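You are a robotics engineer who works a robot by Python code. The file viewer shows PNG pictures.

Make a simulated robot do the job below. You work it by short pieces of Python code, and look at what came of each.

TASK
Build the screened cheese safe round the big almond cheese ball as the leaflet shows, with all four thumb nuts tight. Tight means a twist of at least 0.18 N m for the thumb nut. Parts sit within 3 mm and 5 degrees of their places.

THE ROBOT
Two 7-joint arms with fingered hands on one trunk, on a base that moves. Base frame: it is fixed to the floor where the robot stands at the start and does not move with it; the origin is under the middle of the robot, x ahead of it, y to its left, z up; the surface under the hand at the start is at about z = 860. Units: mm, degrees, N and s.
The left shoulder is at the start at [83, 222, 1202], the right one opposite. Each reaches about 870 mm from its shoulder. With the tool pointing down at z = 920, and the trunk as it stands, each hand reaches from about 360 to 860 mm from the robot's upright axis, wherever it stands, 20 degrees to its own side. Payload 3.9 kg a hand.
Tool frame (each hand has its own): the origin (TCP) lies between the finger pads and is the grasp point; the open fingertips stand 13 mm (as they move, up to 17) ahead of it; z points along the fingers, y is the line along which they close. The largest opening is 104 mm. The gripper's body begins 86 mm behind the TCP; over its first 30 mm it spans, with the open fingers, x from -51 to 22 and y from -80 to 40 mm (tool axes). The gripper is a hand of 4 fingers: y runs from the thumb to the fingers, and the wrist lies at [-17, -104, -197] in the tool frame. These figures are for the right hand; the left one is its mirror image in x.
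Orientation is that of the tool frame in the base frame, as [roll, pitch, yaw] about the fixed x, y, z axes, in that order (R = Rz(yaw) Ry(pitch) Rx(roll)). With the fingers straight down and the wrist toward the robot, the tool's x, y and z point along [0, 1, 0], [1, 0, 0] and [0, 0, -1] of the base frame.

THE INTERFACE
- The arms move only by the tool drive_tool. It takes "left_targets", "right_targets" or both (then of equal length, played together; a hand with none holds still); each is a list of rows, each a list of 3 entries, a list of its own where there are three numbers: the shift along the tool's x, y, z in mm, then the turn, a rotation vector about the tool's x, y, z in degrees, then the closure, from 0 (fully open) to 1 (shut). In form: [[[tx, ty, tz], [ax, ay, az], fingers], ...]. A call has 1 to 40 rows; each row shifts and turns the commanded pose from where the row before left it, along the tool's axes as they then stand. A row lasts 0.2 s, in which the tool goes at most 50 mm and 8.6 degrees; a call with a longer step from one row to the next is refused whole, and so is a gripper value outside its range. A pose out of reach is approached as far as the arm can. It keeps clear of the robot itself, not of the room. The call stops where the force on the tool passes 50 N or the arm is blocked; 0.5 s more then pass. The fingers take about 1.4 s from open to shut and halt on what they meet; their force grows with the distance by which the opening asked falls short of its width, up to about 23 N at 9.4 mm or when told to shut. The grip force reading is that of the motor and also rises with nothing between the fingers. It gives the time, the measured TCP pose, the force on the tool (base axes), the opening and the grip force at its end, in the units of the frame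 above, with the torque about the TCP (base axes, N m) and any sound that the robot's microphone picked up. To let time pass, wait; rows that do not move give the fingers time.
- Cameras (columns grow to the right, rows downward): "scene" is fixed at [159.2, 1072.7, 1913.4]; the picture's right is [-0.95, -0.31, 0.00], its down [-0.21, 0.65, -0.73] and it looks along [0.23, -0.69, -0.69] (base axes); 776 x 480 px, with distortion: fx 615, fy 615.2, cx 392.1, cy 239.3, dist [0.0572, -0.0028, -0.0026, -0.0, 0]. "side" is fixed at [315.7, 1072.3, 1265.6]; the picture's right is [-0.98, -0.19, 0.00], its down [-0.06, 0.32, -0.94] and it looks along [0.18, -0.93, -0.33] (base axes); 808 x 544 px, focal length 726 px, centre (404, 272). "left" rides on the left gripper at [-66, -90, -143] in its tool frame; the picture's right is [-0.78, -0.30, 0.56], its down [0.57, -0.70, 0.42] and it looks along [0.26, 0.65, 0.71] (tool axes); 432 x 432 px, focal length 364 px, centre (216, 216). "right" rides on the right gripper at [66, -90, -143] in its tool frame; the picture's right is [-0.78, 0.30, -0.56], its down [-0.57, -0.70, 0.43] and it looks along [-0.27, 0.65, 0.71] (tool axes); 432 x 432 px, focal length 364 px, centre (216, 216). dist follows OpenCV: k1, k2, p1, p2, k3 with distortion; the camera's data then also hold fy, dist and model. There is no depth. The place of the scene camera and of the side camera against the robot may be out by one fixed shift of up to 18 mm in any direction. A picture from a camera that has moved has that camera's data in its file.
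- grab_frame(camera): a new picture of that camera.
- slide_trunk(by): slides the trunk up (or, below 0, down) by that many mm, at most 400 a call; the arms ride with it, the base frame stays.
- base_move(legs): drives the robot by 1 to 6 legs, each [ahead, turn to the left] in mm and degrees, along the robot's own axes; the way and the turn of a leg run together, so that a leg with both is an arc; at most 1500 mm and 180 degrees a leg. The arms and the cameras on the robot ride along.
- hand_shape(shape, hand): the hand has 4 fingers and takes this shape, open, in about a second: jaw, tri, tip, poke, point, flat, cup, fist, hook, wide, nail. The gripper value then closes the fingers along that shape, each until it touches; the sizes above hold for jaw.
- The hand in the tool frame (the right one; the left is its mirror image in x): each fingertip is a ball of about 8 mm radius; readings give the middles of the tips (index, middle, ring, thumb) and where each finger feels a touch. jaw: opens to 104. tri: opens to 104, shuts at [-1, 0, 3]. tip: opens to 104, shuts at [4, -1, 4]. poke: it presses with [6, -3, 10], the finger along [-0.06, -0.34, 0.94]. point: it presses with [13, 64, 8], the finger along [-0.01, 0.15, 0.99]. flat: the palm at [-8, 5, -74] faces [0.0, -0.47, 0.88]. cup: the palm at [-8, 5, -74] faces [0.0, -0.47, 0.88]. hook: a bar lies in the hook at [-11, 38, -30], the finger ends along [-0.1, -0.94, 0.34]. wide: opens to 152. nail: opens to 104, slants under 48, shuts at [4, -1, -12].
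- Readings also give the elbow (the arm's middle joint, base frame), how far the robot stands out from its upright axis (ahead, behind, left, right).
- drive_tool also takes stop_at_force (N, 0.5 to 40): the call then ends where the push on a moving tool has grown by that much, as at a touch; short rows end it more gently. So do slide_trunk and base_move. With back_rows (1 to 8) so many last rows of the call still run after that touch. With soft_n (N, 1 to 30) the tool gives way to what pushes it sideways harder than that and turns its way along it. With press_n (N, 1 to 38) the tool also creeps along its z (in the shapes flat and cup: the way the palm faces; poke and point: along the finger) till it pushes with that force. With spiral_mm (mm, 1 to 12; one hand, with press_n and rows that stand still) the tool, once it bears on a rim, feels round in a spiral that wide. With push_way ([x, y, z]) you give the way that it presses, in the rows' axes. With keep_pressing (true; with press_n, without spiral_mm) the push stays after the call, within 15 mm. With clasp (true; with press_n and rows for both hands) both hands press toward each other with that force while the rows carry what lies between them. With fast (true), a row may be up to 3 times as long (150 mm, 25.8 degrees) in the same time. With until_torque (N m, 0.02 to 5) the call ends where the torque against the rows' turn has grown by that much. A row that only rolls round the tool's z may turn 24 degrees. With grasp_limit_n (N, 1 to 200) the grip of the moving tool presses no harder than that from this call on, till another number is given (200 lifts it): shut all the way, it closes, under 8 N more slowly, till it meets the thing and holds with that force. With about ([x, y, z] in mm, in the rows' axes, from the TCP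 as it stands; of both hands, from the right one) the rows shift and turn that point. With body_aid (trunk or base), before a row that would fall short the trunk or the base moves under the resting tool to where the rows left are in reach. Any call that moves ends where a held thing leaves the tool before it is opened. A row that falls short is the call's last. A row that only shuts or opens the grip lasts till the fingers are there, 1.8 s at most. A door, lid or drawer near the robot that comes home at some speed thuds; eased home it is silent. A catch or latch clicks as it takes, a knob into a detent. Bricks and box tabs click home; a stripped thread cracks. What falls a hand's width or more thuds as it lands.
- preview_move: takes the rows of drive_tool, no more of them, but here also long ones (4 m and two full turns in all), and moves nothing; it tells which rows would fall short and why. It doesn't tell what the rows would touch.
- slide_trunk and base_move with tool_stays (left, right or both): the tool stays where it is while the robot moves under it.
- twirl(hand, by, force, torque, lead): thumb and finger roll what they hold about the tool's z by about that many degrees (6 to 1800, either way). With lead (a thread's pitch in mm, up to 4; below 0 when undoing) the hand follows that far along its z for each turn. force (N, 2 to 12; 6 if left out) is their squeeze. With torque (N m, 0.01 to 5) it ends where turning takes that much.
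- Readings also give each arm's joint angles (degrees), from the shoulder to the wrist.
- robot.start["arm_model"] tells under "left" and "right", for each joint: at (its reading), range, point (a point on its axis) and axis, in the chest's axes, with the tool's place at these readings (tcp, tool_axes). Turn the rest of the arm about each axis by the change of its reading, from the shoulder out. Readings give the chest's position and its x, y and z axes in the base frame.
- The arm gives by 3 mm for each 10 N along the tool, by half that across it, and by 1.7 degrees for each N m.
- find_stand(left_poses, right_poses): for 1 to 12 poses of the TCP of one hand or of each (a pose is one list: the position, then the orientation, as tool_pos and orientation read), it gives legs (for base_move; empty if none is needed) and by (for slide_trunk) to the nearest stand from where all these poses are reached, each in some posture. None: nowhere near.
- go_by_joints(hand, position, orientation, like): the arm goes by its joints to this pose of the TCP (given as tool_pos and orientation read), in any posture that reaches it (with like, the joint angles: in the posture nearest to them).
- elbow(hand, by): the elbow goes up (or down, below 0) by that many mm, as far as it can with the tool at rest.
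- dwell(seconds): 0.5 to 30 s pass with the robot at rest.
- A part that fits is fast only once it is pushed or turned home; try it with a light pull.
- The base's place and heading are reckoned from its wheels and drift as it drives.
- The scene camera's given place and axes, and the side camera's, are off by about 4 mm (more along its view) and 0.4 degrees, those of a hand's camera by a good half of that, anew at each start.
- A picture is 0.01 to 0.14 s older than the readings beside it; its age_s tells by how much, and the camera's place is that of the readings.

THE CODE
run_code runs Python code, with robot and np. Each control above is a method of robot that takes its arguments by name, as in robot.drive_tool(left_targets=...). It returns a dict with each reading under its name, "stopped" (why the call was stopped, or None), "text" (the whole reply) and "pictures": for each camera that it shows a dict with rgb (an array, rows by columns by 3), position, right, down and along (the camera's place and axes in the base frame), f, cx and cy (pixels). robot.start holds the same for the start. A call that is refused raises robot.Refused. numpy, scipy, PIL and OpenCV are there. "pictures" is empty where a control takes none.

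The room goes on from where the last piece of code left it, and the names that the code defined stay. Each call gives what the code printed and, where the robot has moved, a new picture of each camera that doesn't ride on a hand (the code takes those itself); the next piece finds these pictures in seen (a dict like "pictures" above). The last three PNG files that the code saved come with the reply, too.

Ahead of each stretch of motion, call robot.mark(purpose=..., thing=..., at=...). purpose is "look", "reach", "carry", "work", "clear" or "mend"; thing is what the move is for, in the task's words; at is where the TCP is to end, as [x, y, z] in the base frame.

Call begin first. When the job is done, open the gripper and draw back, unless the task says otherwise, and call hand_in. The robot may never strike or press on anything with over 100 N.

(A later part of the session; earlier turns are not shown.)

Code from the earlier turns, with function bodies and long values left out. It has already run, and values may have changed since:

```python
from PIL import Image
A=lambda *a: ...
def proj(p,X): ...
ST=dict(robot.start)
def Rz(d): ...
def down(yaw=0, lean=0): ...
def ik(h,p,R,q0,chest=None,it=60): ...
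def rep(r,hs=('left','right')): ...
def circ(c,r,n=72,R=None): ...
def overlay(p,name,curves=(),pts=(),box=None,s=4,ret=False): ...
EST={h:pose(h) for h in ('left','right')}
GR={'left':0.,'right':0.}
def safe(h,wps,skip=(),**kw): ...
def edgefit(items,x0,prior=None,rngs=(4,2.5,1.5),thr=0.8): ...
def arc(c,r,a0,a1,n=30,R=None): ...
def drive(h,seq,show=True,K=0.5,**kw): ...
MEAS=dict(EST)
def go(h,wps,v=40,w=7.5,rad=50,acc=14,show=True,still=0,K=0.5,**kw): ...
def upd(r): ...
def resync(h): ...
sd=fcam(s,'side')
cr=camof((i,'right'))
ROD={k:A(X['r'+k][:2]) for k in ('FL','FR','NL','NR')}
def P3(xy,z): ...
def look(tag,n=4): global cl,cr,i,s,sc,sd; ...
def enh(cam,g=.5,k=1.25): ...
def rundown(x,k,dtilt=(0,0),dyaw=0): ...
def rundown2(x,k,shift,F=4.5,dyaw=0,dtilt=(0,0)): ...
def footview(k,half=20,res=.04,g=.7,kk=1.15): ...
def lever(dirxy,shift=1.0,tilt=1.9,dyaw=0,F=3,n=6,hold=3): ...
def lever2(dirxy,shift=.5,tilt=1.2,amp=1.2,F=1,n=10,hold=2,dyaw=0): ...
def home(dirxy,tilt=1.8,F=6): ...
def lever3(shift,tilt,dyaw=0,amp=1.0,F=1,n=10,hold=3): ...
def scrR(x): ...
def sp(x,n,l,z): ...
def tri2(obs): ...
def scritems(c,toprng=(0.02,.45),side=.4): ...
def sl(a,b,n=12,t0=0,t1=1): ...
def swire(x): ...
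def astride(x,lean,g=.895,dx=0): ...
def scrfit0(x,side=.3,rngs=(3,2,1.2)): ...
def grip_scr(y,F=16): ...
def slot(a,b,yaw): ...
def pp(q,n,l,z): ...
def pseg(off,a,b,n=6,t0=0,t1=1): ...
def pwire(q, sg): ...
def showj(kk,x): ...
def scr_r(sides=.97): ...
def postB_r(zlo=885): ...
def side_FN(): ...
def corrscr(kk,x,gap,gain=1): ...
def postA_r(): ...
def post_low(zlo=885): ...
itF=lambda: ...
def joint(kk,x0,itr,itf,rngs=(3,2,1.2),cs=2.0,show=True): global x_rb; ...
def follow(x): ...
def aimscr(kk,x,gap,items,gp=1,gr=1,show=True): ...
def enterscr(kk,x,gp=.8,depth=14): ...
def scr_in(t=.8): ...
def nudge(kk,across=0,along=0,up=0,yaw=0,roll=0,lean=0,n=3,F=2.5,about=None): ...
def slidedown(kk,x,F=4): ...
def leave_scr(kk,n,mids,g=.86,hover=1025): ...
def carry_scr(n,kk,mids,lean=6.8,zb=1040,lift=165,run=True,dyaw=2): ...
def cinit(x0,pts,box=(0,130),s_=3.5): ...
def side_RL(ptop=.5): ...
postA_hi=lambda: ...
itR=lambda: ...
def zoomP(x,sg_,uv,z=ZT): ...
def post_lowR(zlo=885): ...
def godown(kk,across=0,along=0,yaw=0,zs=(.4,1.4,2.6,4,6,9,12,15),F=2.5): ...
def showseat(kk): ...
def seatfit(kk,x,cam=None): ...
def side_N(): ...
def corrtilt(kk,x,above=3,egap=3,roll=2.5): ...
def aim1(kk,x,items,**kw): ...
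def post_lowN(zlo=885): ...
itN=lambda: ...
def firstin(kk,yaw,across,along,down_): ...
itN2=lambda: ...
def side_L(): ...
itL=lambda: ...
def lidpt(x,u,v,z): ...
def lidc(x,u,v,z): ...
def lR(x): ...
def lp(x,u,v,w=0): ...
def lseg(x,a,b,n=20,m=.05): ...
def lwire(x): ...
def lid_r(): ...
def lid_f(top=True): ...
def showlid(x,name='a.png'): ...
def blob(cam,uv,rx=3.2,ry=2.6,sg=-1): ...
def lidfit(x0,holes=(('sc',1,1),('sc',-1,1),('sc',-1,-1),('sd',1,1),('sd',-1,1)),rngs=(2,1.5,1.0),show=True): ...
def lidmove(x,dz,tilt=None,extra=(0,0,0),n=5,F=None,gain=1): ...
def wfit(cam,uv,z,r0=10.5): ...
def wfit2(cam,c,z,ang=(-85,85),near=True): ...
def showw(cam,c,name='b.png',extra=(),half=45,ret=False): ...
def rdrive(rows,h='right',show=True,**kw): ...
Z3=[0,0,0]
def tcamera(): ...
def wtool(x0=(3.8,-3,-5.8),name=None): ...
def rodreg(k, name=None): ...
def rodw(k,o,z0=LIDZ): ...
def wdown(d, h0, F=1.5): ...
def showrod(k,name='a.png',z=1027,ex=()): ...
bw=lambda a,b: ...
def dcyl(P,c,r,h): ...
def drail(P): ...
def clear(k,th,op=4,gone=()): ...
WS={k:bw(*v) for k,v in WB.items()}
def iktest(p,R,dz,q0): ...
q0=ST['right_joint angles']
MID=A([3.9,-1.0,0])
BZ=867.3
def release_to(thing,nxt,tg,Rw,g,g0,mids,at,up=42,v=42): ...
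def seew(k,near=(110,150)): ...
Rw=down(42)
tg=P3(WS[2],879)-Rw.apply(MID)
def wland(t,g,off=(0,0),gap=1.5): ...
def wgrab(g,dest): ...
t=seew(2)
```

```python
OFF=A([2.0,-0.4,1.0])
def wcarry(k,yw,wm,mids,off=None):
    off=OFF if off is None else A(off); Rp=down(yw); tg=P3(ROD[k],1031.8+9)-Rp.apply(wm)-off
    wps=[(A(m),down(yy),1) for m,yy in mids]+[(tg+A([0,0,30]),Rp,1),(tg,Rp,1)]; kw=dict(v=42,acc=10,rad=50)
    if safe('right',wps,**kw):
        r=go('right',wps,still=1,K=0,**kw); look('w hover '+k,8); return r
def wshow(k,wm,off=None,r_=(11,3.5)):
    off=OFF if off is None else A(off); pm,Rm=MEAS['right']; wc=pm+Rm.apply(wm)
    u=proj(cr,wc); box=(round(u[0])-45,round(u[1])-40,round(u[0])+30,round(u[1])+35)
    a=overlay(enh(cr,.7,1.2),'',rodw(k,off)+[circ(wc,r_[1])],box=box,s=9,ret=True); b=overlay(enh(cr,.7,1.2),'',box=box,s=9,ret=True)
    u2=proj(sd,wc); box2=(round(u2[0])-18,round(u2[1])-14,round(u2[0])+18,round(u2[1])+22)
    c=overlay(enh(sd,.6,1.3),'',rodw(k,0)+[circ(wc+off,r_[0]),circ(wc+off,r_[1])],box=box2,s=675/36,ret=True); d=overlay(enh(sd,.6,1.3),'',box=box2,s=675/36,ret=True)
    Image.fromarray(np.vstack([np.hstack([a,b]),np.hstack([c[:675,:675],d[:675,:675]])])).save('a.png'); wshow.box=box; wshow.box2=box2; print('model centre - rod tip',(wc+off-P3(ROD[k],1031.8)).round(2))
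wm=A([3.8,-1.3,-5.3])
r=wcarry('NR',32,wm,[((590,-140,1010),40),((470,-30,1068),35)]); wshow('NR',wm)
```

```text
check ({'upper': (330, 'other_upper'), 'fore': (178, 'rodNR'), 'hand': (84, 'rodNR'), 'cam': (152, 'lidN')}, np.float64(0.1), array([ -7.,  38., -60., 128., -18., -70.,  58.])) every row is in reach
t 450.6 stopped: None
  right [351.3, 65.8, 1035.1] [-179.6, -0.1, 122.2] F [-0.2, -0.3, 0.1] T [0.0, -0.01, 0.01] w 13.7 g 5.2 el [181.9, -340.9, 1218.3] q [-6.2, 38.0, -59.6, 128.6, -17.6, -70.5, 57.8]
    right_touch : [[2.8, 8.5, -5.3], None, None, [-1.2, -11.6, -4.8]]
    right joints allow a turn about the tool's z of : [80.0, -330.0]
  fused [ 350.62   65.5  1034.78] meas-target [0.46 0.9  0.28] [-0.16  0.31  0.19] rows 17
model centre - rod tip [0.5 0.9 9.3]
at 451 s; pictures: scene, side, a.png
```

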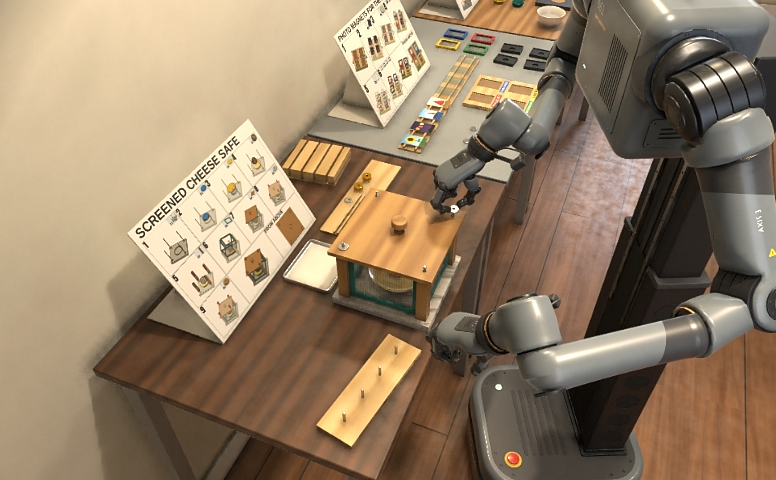

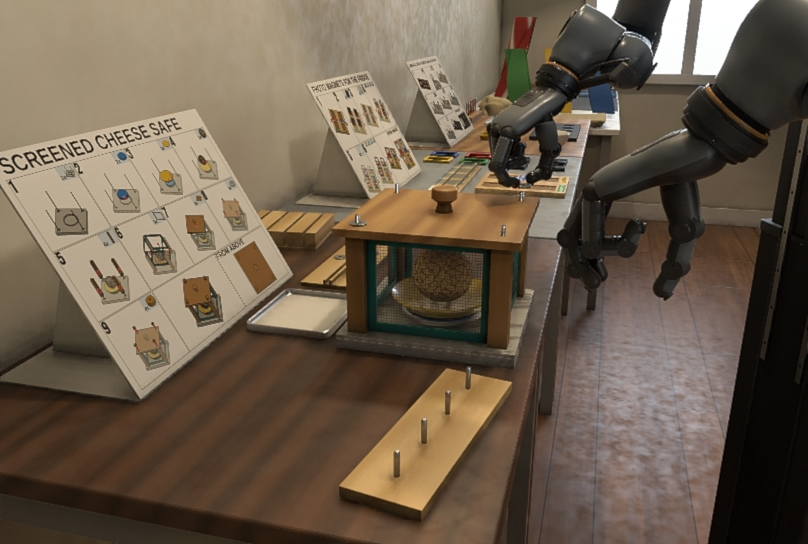

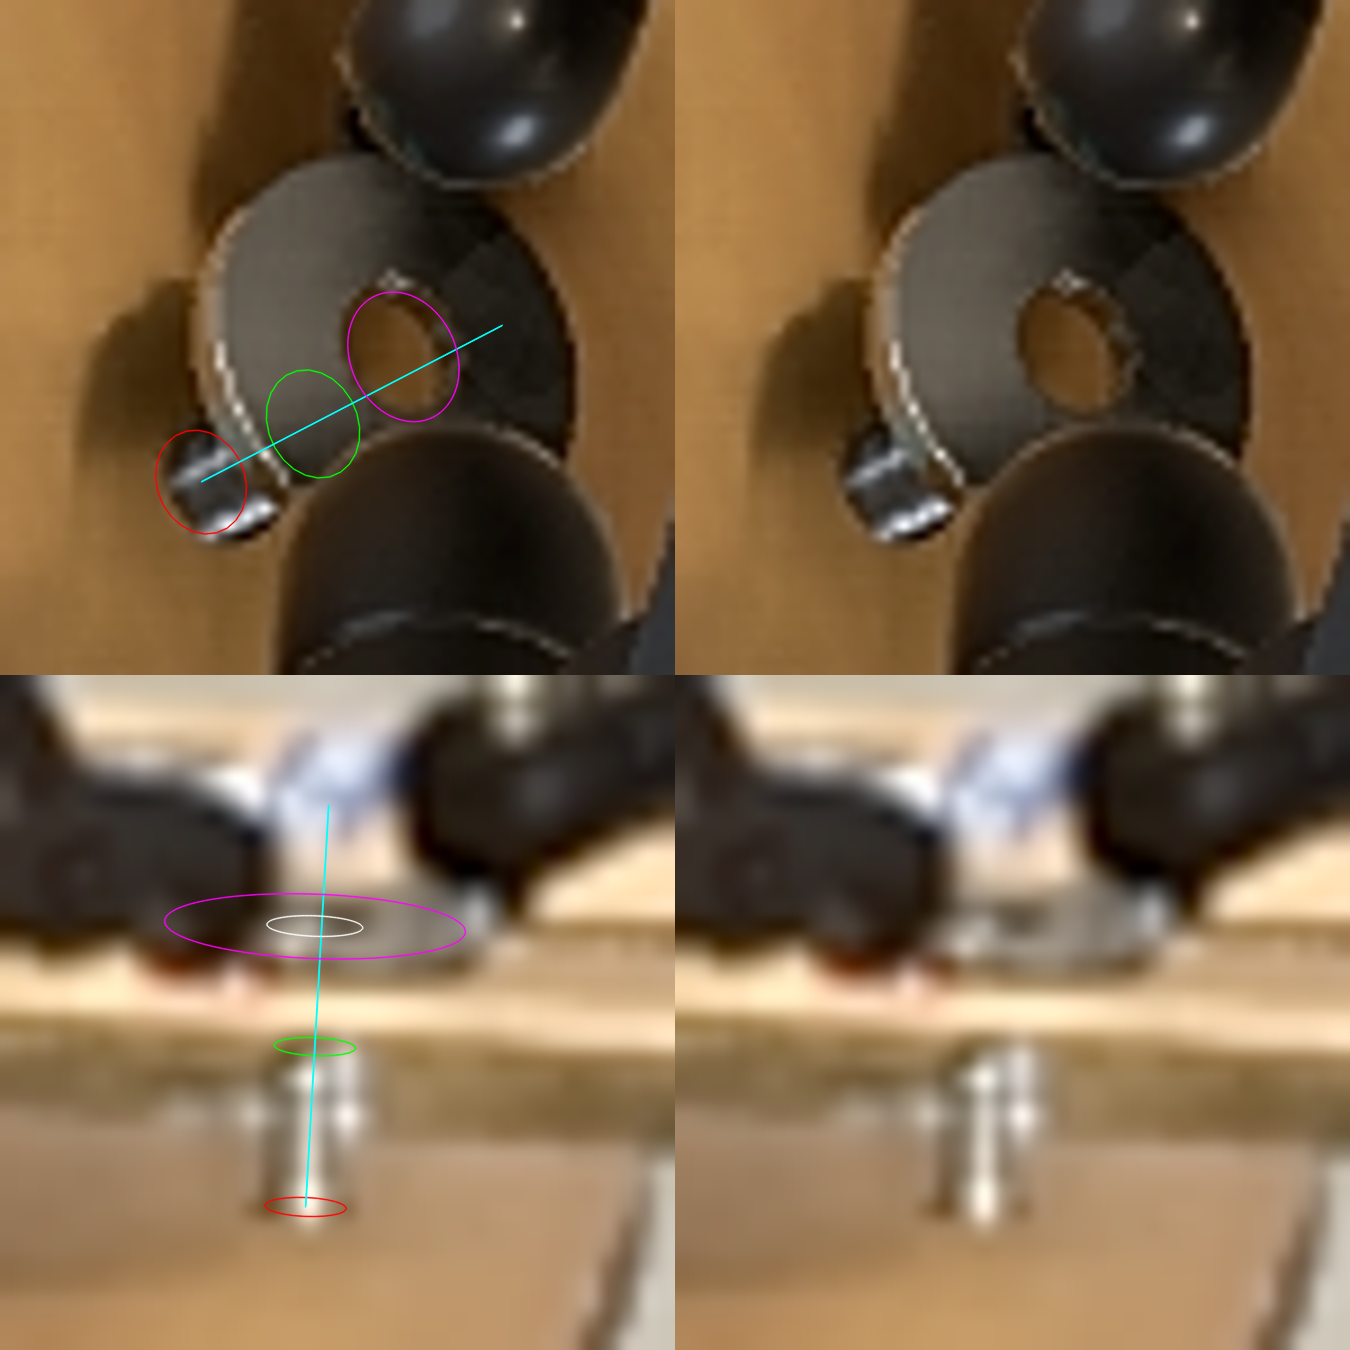

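```python
def wstep(d,dz):
    p0,R0=EST['right']; d=np.r_[d,0]
    return drive('right',[(p0+d*f-A([0,0,dz*z]),R0,1) for f,z in ((.6,.25),(1,.6),(1,.9),(1,1),(1,1))],K=0)
r=wstep(A([1.1,-2.3]),5.0); look('w2 low',8); wm=A([4.3,-1.3,-5.3]); wshow('NR',wm,off=(0.9,0.3,1.0))
```

```text
t 451.6 stopped: None
  right [351.2, 63.5, 1029.8] [-179.7, -0.1, 122.2] F [0.2, -0.3, -0.2] T [-0.03, 0.04, 0.0] w 13.7 g 4.6 el [184.0, -339.0, 1221.5] q [-6.8, 38.5, -59.4, 127.9, -17.9, -69.1, 58.1]
    right_touch : [[2.5, 8.2, -5.1], None, None, [-0.8, -12.4, -5.1]]
    right joints allow a turn about the tool's z of : [80.0, -330.0]
  fused [ 350.04   63.1  1028.77] meas-target [-1.22  0.8  -0.73] [-0.07  0.32  0.24] rows 5
model centre - rod tip [-1.5 -0.4  3.3]
at 452 s; pictures: scene, side, a.png
```

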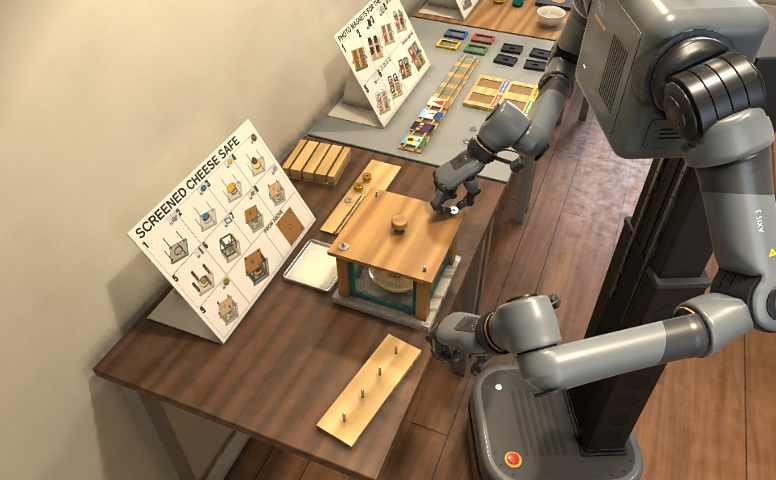

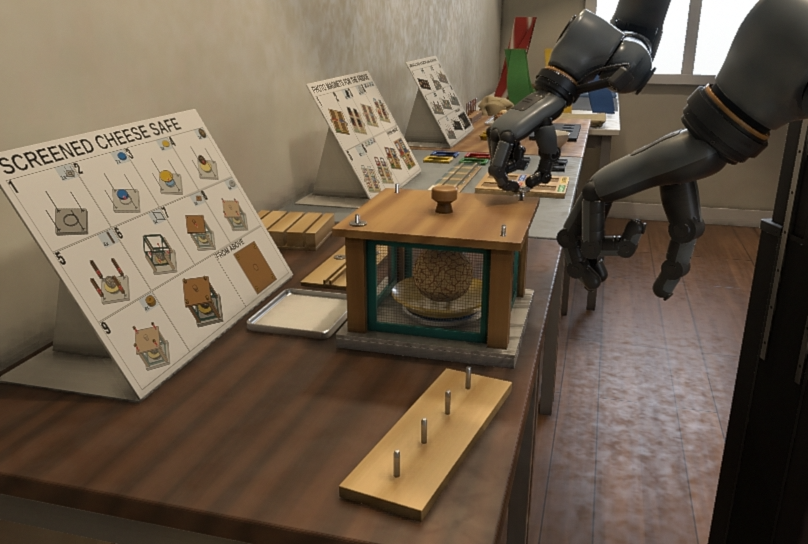

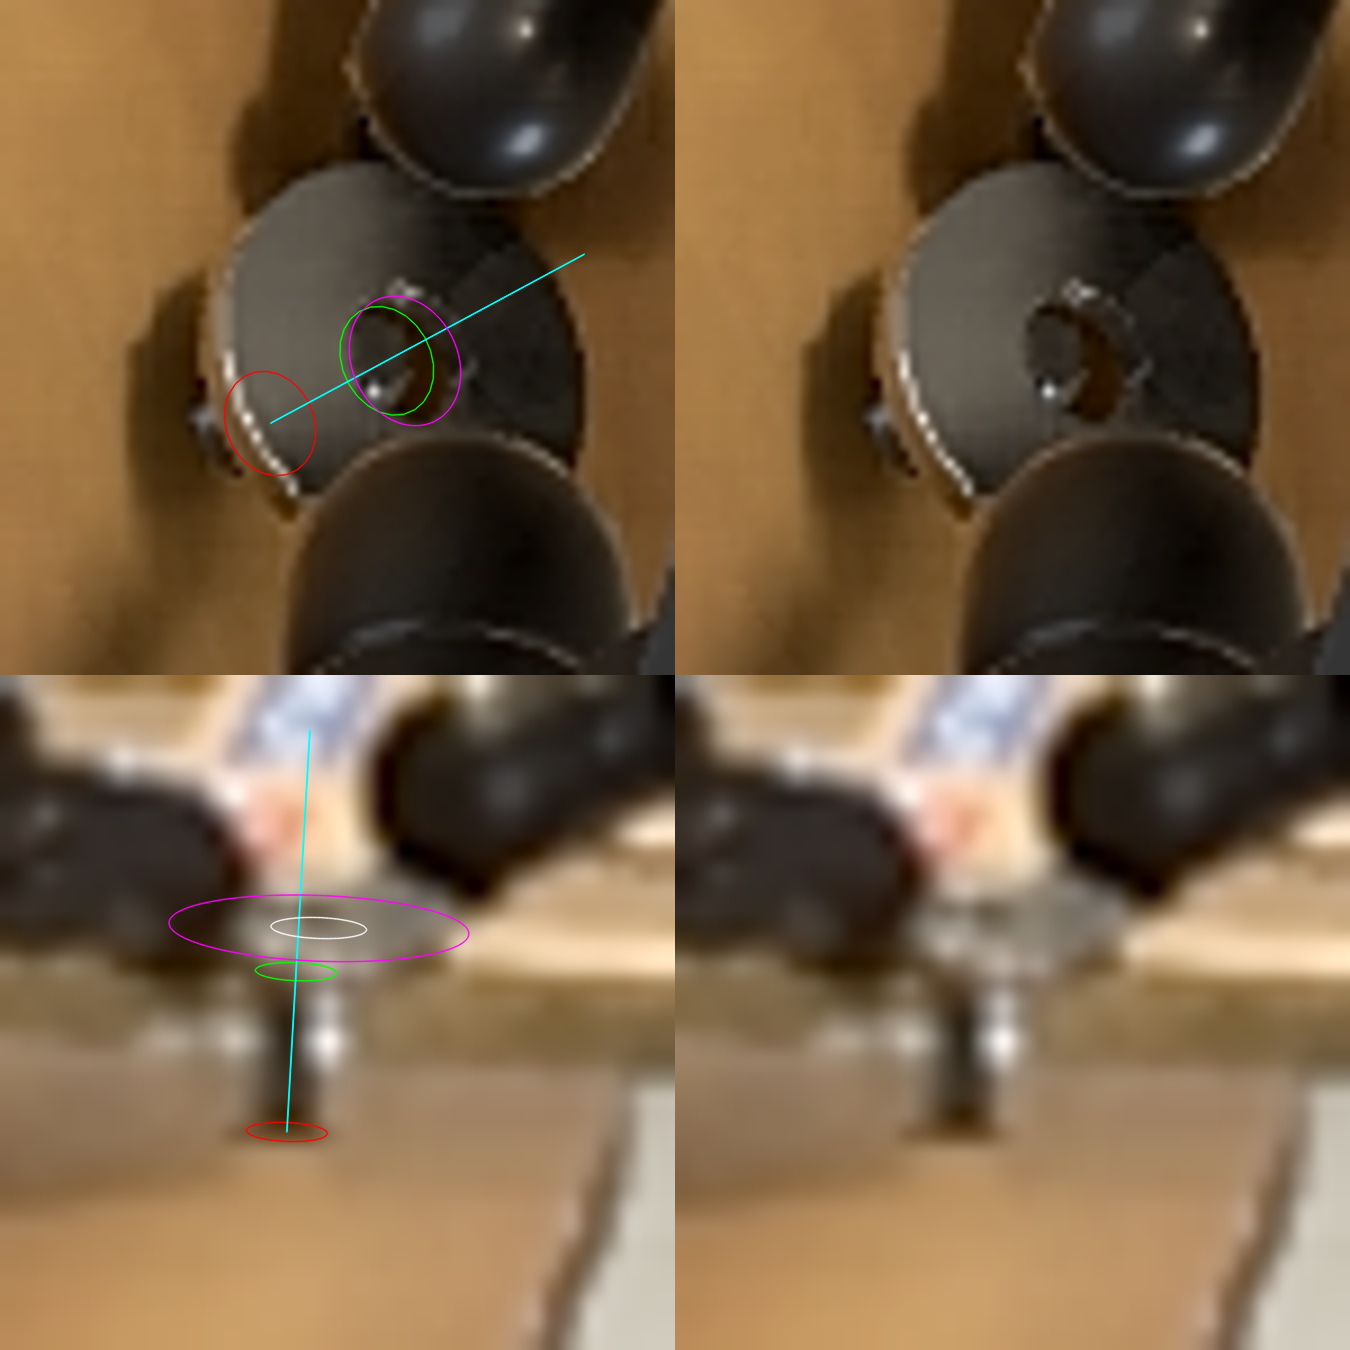

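```python
def wdown(d,h0,F=1.5):
    p0,R0=EST['right']; z0=MEAS['right'][0][2]; d=np.r_[d,0]
    zs=([h0*.3,h0*.6] if h0>5 else [h0*.1,h0*.25])+[h0-1.2,h0-.2,h0+1,h0+2.5,h0+4.5,h0+7,h0+9.5,h0+11.3,h0+12.6,h0+13.8,h0+15]
    r=drive('right',[(p0+d-A([0,0,z]),R0,1) for z in zs],K=0,stop_at_force=F); print('below tip',z0-MEAS['right'][0][2]-h0); return r
r=wdown(A([1.1,0.9]),2.6); look('w2 down',6); showrod('NR')
```

```text
t 454.6 stopped: stopped in row 12 (right hand): the force on the tool changed by as much as was asked; the commanded pose now lies on the row's line, as far along as the tool got
  right [351.8, 63.5, 1015.7] [-179.7, -0.1, 122.2] F [-0.7, 0.0, 0.2] T [0.02, -0.05, -0.02] w 14.3 g 4.8 el [179.8, -339.3, 1220.0] q [-7.0, 38.0, -59.6, 125.3, -18.7, -66.9, 58.8]
    right_touch : [[3.8, 8.1, -5.0], None, None, [-1.5, -12.4, -4.8]]
    right joints allow a turn about the tool's z of : [80.0, -320.0]
    stopped in row 12 (right hand) : the force on the tool changed by as much as was asked; the commanded pose now lies on the row's line, as far along as the tool got
  fused [ 351.01   63.92 1015.38] meas-target [-1.35  0.72  3.48] [-0.08  0.3   0.21] rows 13
below tip 10.794657778261262
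at 455 s; pictures: scene, side, a.png
```

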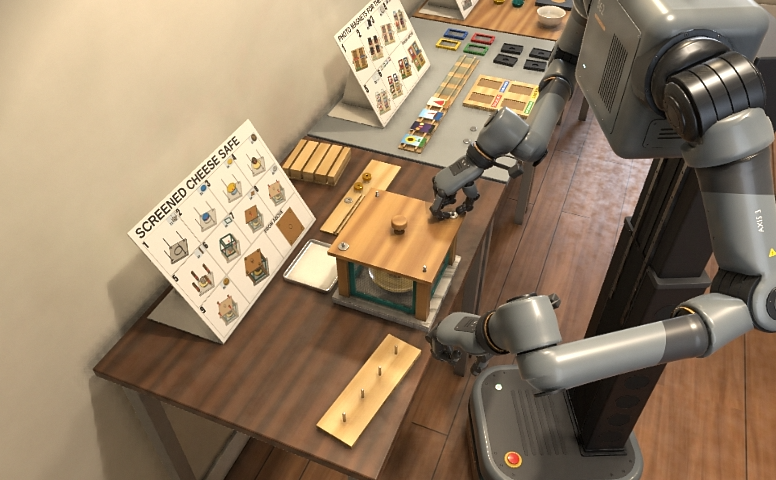

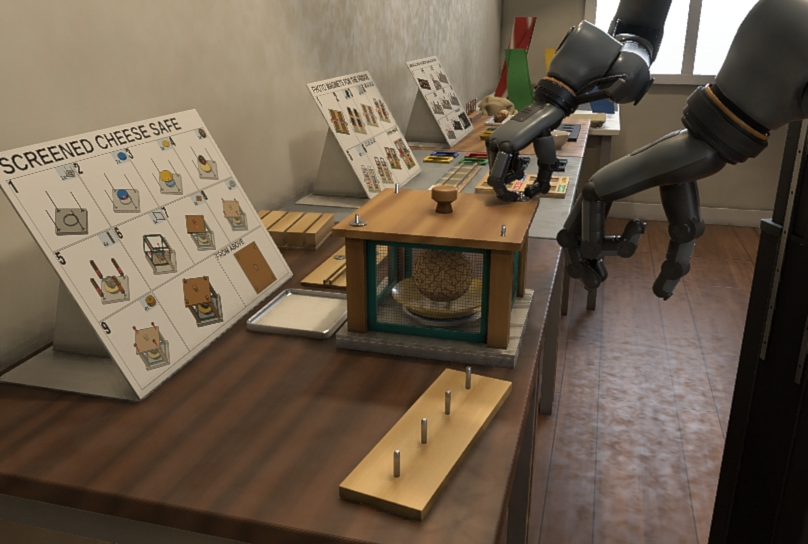

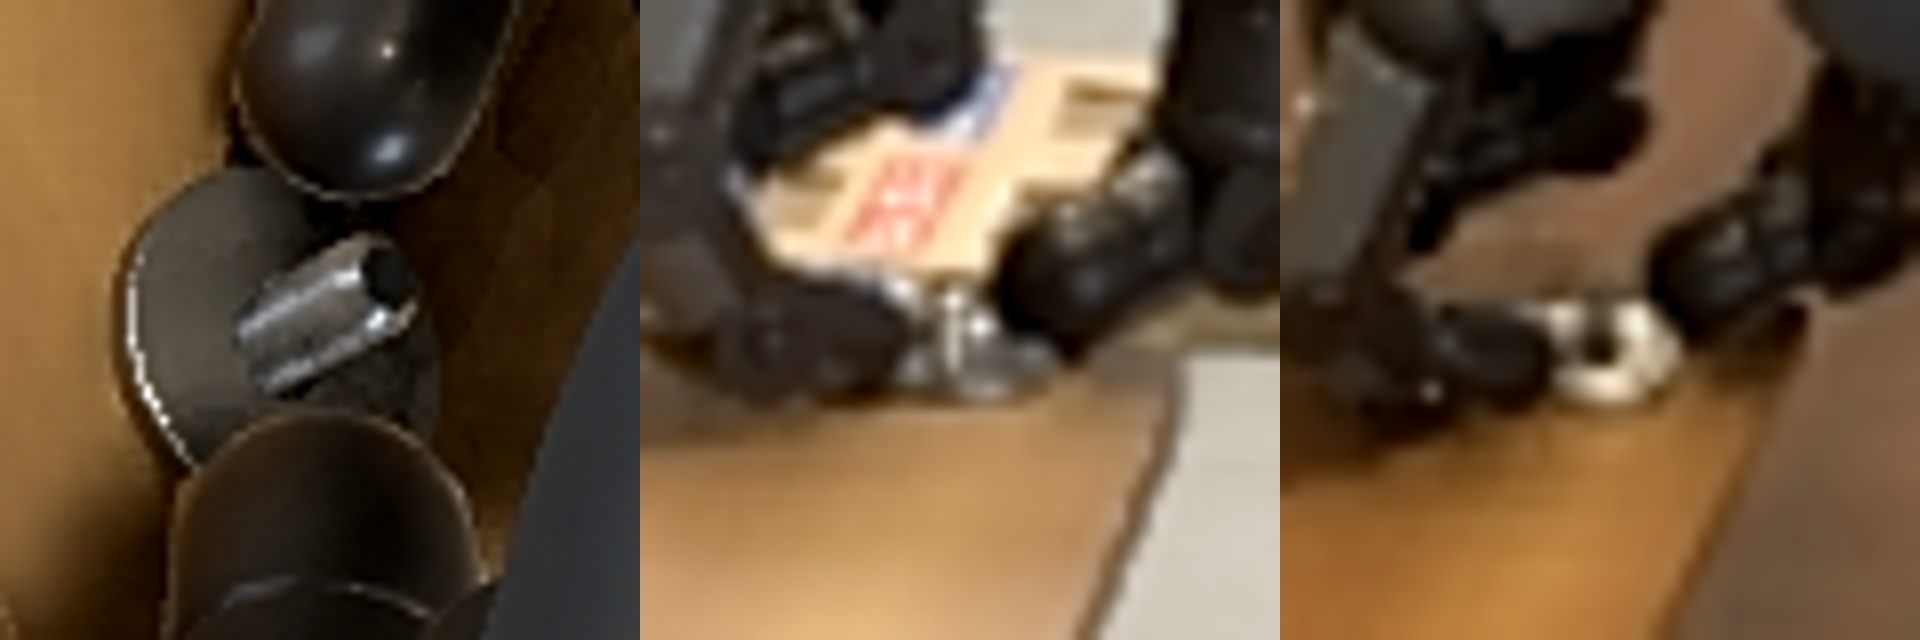

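```python
def trunk(by,**kw):
    r=robot.slide_trunk(by=by,**kw); upd(r); resync('right'); resync('left'); rep(r,('right',)); print(ST['chest position'],MEAS['right'][0],MEAS['left'][0]); return r
Rw=down(115); tg=P3(WS[3],880+60)-Rw.apply(MID)
print(ST['left_elbow'])
r=release_to('washer','washer',tg,Rw,.79,.78,[((470,-40,1064),65)],P3(WS[3],863))
if r and not r['stopped']:
    r=trunk(-(MEAS['right'][0][2]-880)); t=seew(3)
```

```text
[-151.0, 340.2, 1229.3]
check ({'upper': (329, 'other_upper'), 'fore': (167, 'rodNR'), 'hand': (73, 'rodNR'), 'cam': (142, 'lidN')}, np.float64(0.1), array([ 38.,  49., -54.,  58., 110., -67., -99.])) every row is in reach
t 460.0 stopped: None
  right [610.7, -109.5, 942.5] [-179.6, 0.2, -155.0] F [-0.2, 0.0, -0.5] T [-0.01, 0.0, 0.0] w 23.2 g 0.1 el [379.6, -288.5, 1318.4] q [37.1, 48.7, -51.5, 58.0, 108.1, -67.4, -99.0]
    right joints allow a turn about the tool's z of : [50.0, -30.0]
  fused [ 609.88 -109.79  942.51] meas-target [ 1.97 -2.45  2.51] [-0.3  -0.34 -0.04] rows 19
t 461.4 stopped: None
  right [610.2, -110.5, 880.2] [-179.6, 0.3, -155.0] F [0.1, -0.1, -0.9] T [-0.01, 0.02, -0.02] w 23.2 g 0.0 el [382.1, -289.0, 1260.7] q [37.9, 49.2, -53.5, 57.9, 109.8, -66.5, -99.3]
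[-0.5, -0.4, 1402.0] [ 609.7 -110.6  879.9] [239.  451.  984.4]
washer [ 603.3 -107.2  866.8] 0.25 in tool [ 4.5  5.9 13. ]
at 461 s; pictures: scene, side, b.png
```

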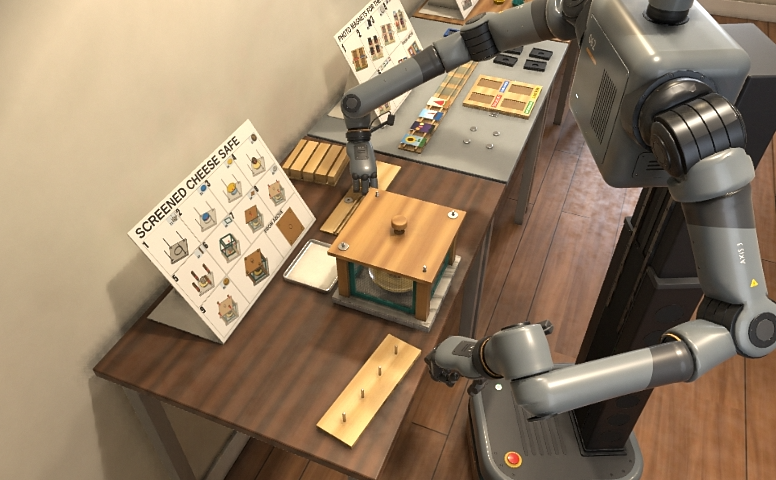

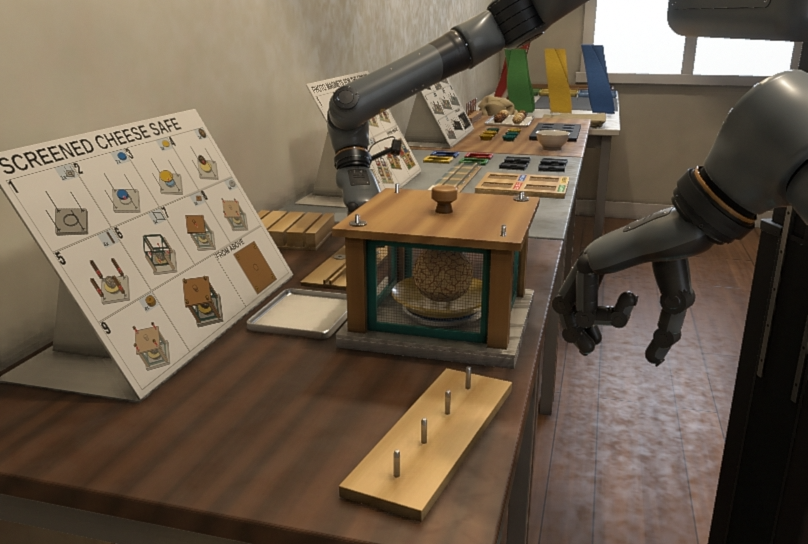

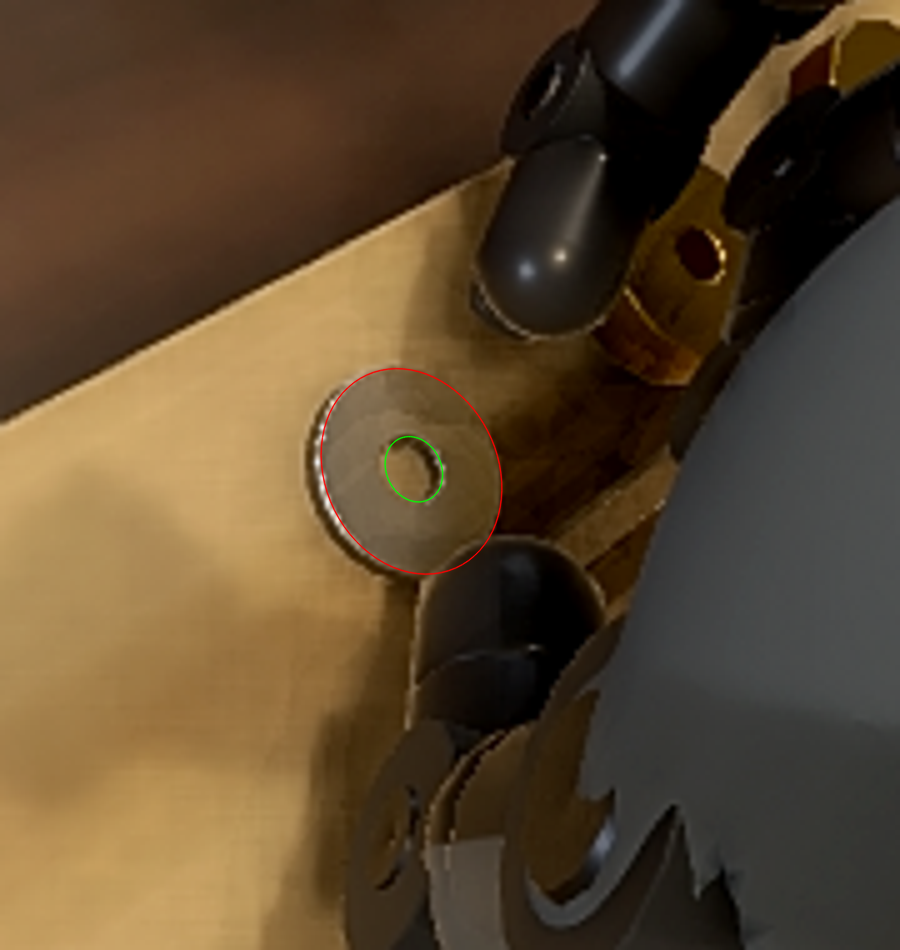

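```python
def wfit2(cam,c,z,ang=(-85,60),near=(110,150),sz=.25):
    vb=np.degrees(np.arctan2(*(P3(c,z)-cam['position'])[1::-1]))
    its=[(cam,lambda x:arc(P3(x[:2],x[2]),10.9,vb-30,vb+85,20)),(cam,lambda x:arc(P3(x[:2],x[2]),3.5,vb+100,vb+260,12)),(cam,lambda x:arc(P3(x[:2],x[2]-2),11.0,vb+near[0],vb+near[1]+25,16))]
    return edgefit(its,[c[0],c[1],z],prior=lambda x:A([(x[2]-z)/.05]),rngs=(4,2,1.2))
y,e=wfit2(cr,[603.5,-109.3],869.3); pm,Rm=MEAS['right']; t=Rm.inv().apply(y-pm); print(y,e,t); showw(cr,y,name='a.png')
WS[3]=y[:2]
r=wland(t,.79,gap=2.5); t=seew(3)
```

```text
[ 603.2 -108.9  869.3] 0.42018218178779354 [ 5.3  4.4 10.5]
t 462.6 stopped: None
  right [606.7, -105.4, 864.0] [-179.6, 0.3, -155.0] F [-0.6, 0.0, 1.0] T [-0.01, 0.0, -0.04] w 23.2 g 0.1 el [382.8, -280.8, 1252.6] q [37.6, 46.7, -53.5, 54.9, 109.1, -66.0, -100.9]
    right joints allow a turn about the tool's z of : [50.0, -30.0]
  fused [ 605.88 -105.51  864.44] meas-target [-0.31  0.8  -0.37] [ 0.01  0.02 -0.03] rows 6
washer [ 603.3 -107.6  869.3] 0.32 in tool [ 3.2 -0.8 -4.9]
at 463 s; pictures: scene, side, a.png, b.png
```

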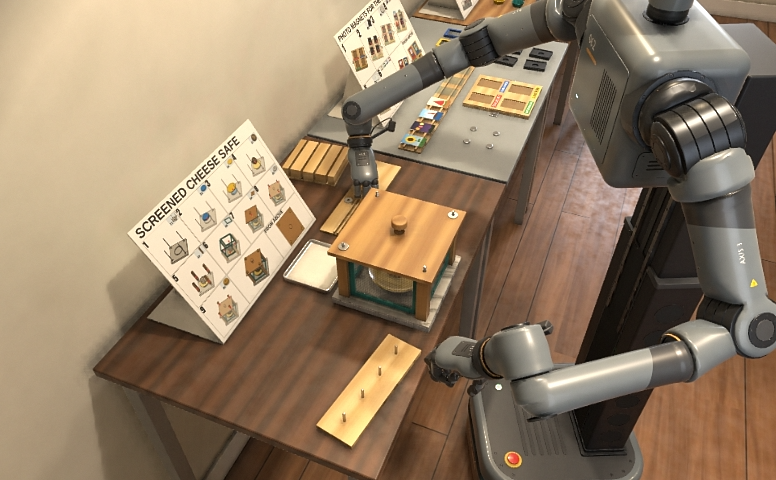

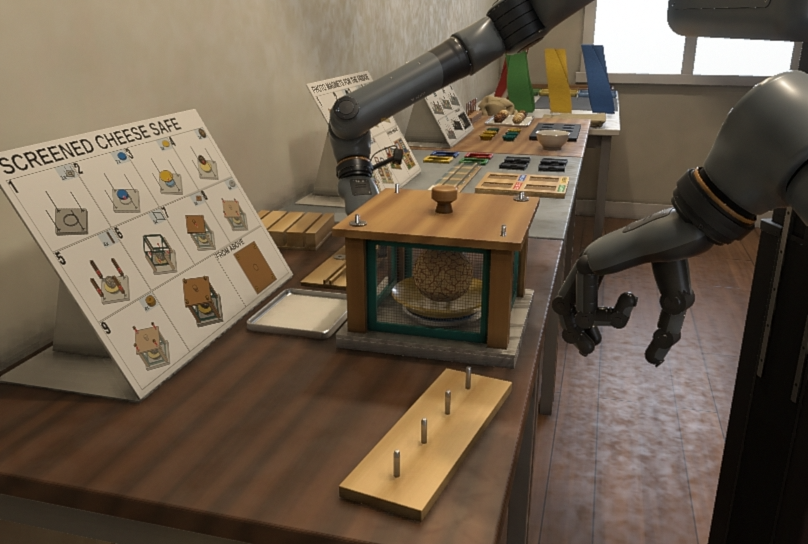

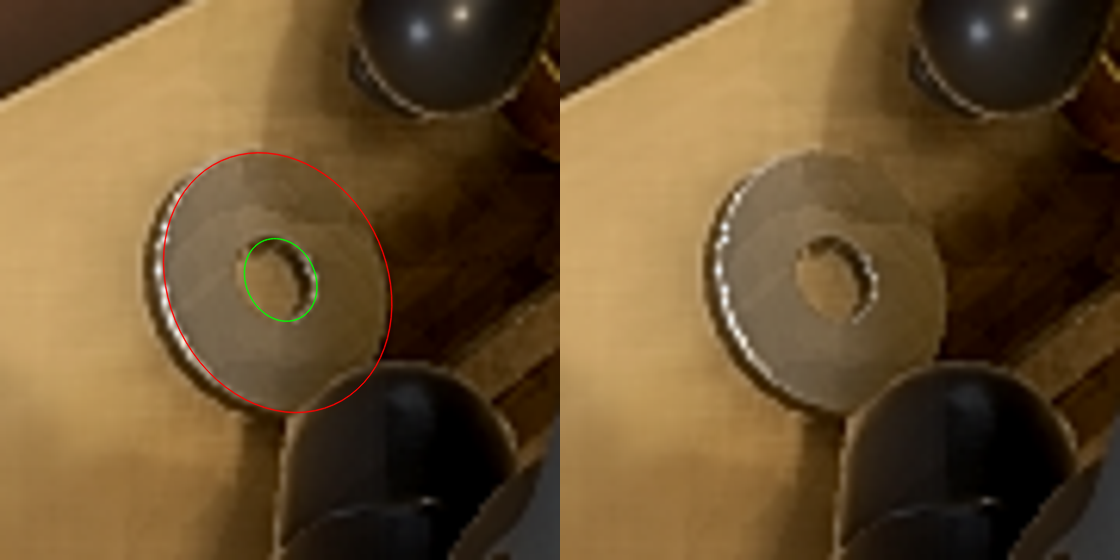

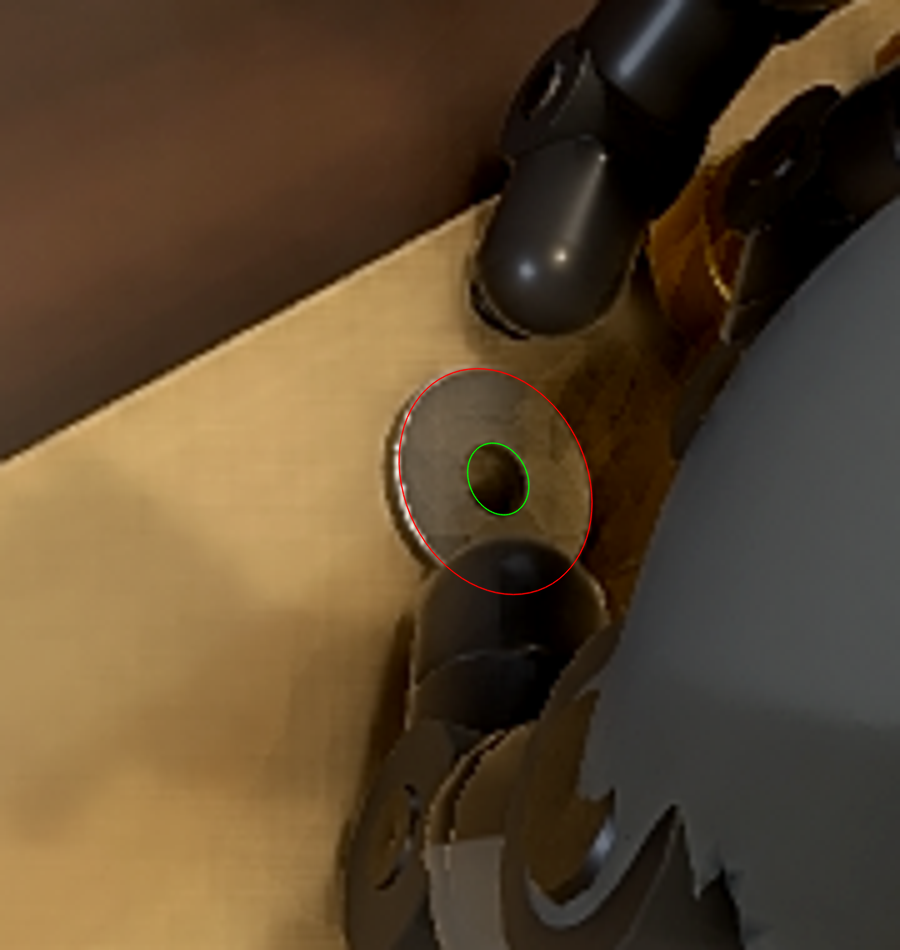

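```python
ok=wgrab(.79,'NL'); look('lift w3',6); pm,Rm=MEAS['right']; showw(cr,pm+Rm.apply([3.8,-1.5,-6.2]),name='b.png',half=45); print(ok)
if ok:
    wm=A([3.9,-1.6,-5.3]); r=wcarry('NL',42,wm,[((598,-100,1020),98),((560,20,1078),75),((440,225,1078),50)],off=(2.0,0,1.0)); wshow('NL',wm,off=(2.0,0,1.0))
```

```text
pressed [-0.8, 0.9, 4.1] [[9.4, 16.3, -4.9], None, None, [6.5, -13.7, -4.7]] [ 605.9 -105.8  862.8]
shut 15.4 5.0 [[7.6, 9.3, -6.4], None, None, [-0.4, -12.9, -6.4]]
t 466.0 stopped: None
  right [606.7, -107.5, 890.2] [-179.6, 0.4, -155.1] F [-0.2, 0.6, -0.7] T [-0.04, 0.05, -0.01] w 14.9 g 4.9 el [376.2, -303.2, 1264.2] q [36.7, 51.4, -52.6, 62.7, 109.1, -66.1, -96.7]
    right_touch : [[6.3, 6.9, -6.8], None, None, [-0.8, -11.4, -6.2]]
    right joints allow a turn about the tool's z of : [50.0, -100.0]
  fused [ 605.4 -108.2  889.4] tips [8.6, 13.3, -12.0] [0.2, -18.0, -13.2]
True
check ({'upper': (228, 'lidR'), 'fore': (144, 'rodNR'), 'hand': (84, 'rodNL'), 'cam': (148, 'other_fing')}, np.float64(0.2), array([ 40.,  25., -77., 114.,   8., -81.,  72.])) every row is in reach
t 470.4 stopped: None
  right [364.7, 246.1, 1034.6] [-179.8, -0.1, 132.1] F [-0.5, -0.2, 0.3] T [-0.03, 0.01, 0.02] w 14.8 g 4.9 el [359.8, -177.8, 1198.1] q [39.7, 24.2, -76.8, 113.4, 8.4, -80.9, 71.7]
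    right_touch : [[4.6, 8.3, -4.2], None, None, [-0.7, -11.9, -5.7]]
    right joints allow a turn about the tool's z of : [50.0, -240.0]
  fused [ 363.82  246.76 1035.26] meas-target [-0.42  2.42  0.76] [0.   0.29 0.05] rows 21
model centre - rod tip [-0.4  2.4  9.8]
at 470 s; pictures: scene, side, b.png, a.png
```

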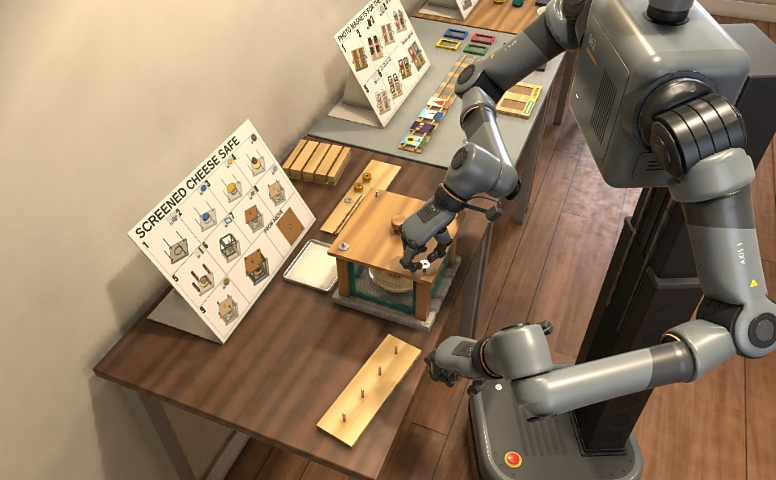

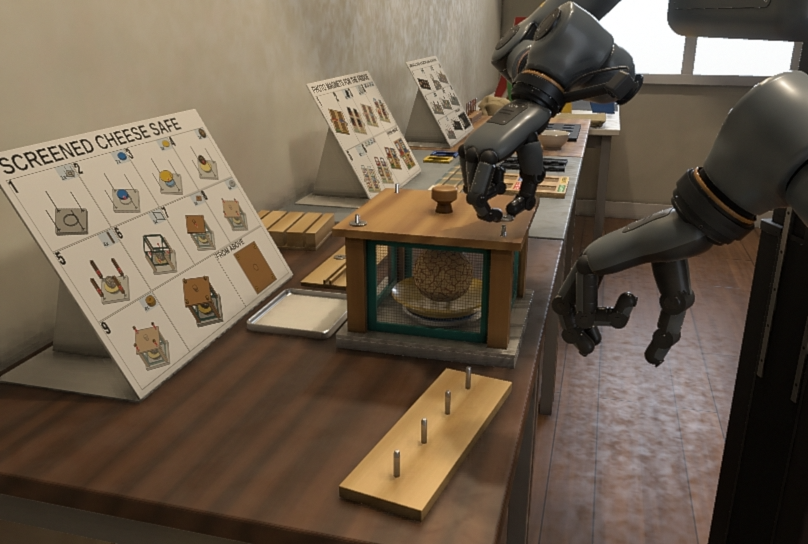

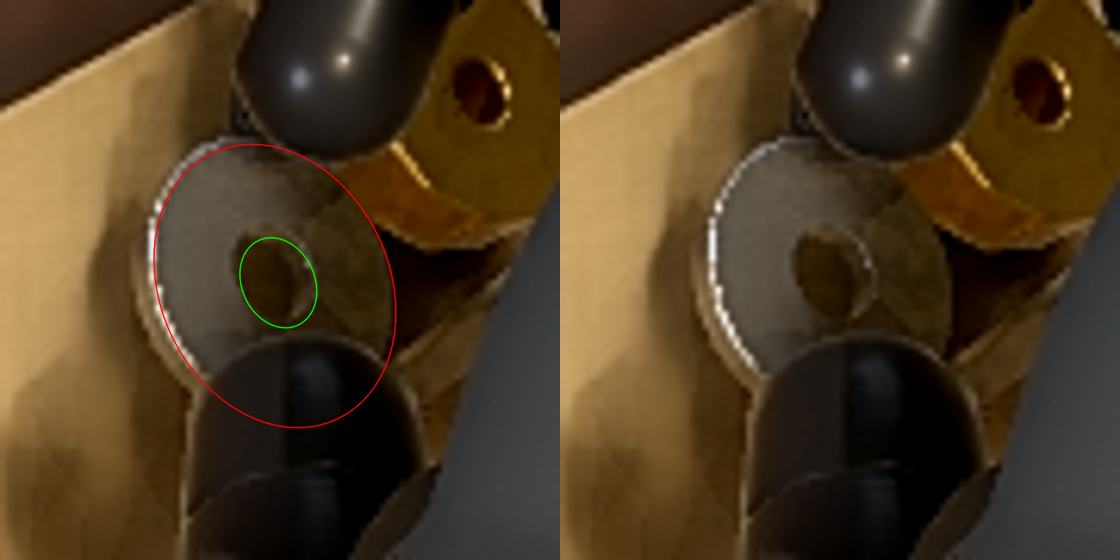

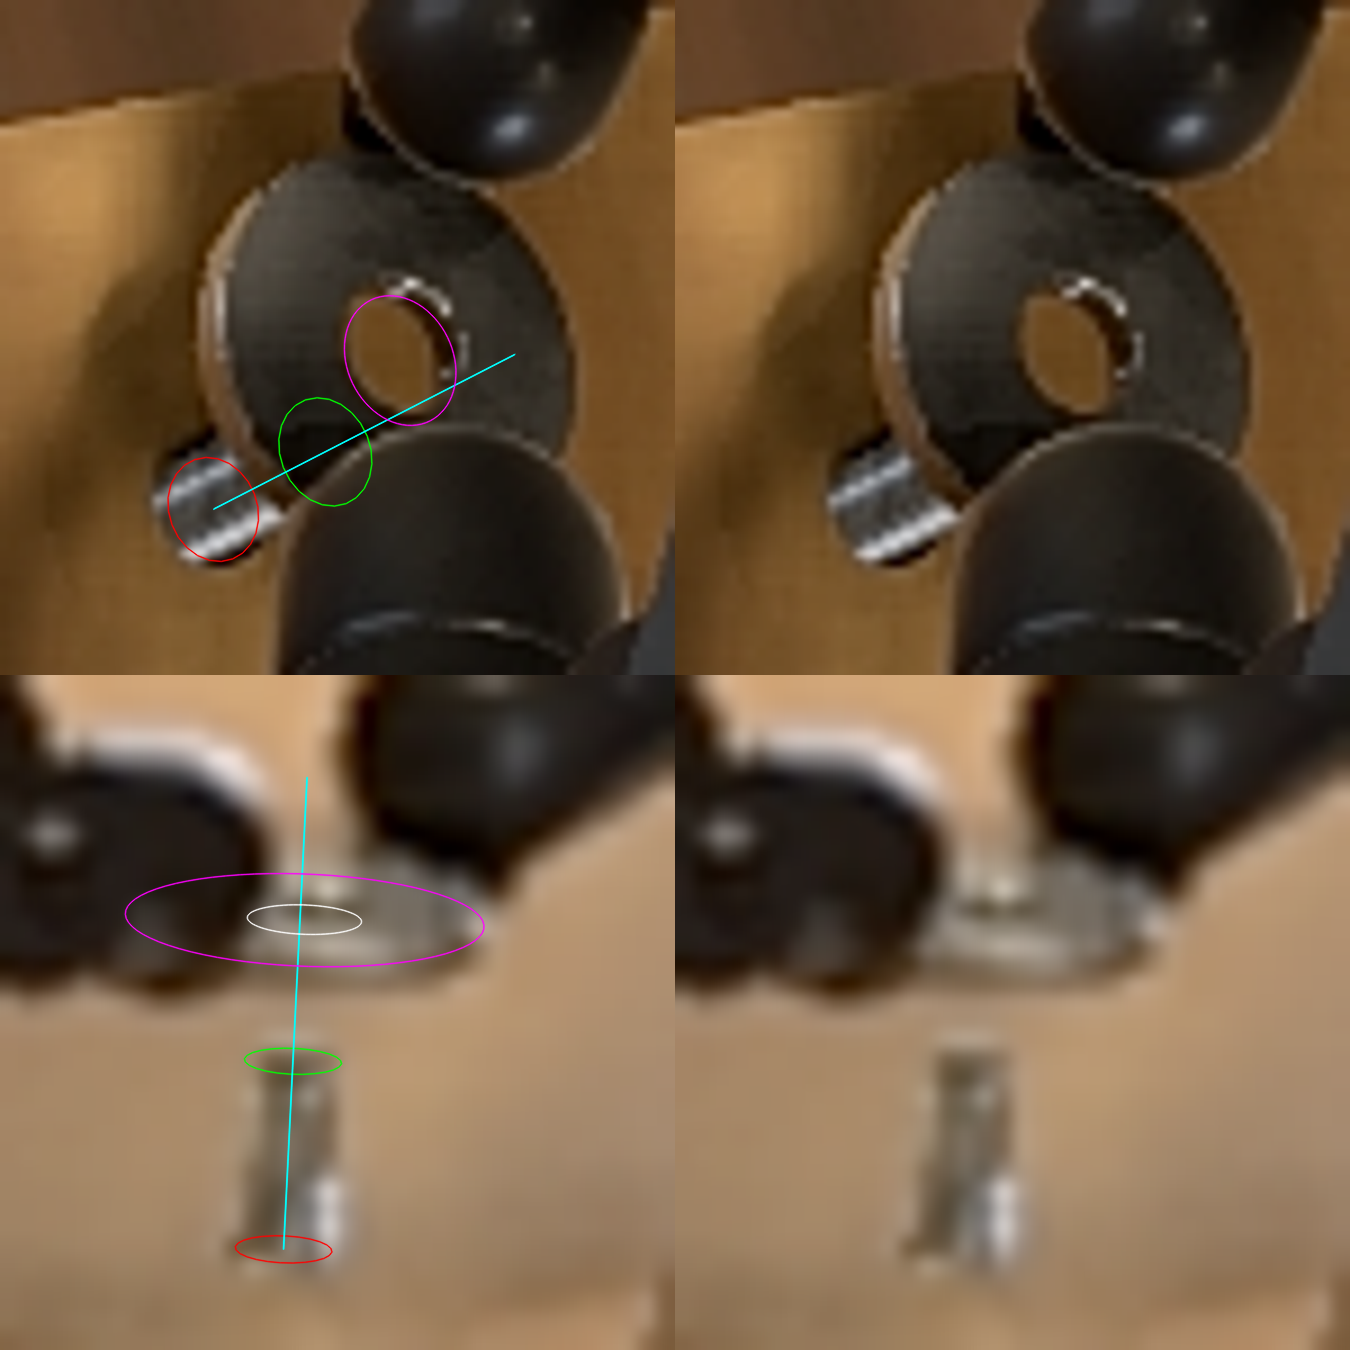

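```python
r=wstep(A([0.8,-2.6]),5.6); look('w3 low',8); wm=A([4.5,-1.3,-5.3]); wshow('NL',wm,off=(1.6,0,1.0))
```

```text
t 471.5 stopped: None
  right [366.1, 243.5, 1029.7] [-179.8, -0.2, 132.1] F [-0.3, 0.2, 0.5] T [-0.02, 0.03, 0.0] w 14.8 g 5.6 el [360.7, -180.2, 1198.6] q [39.1, 24.7, -77.1, 113.2, 7.8, -80.0, 71.7]
    right_touch : [[3.1, 7.0, -4.9], None, None, [-0.1, -11.8, -5.0]]
    right joints allow a turn about the tool's z of : [50.0, -240.0]
  fused [ 364.95  243.56 1029.98] meas-target [-0.09  1.82  1.08] [0.02 0.31 0.07] rows 5
model centre - rod tip [ 0.2 -0.1  4.5]
at 472 s; pictures: scene, side, a.png
```

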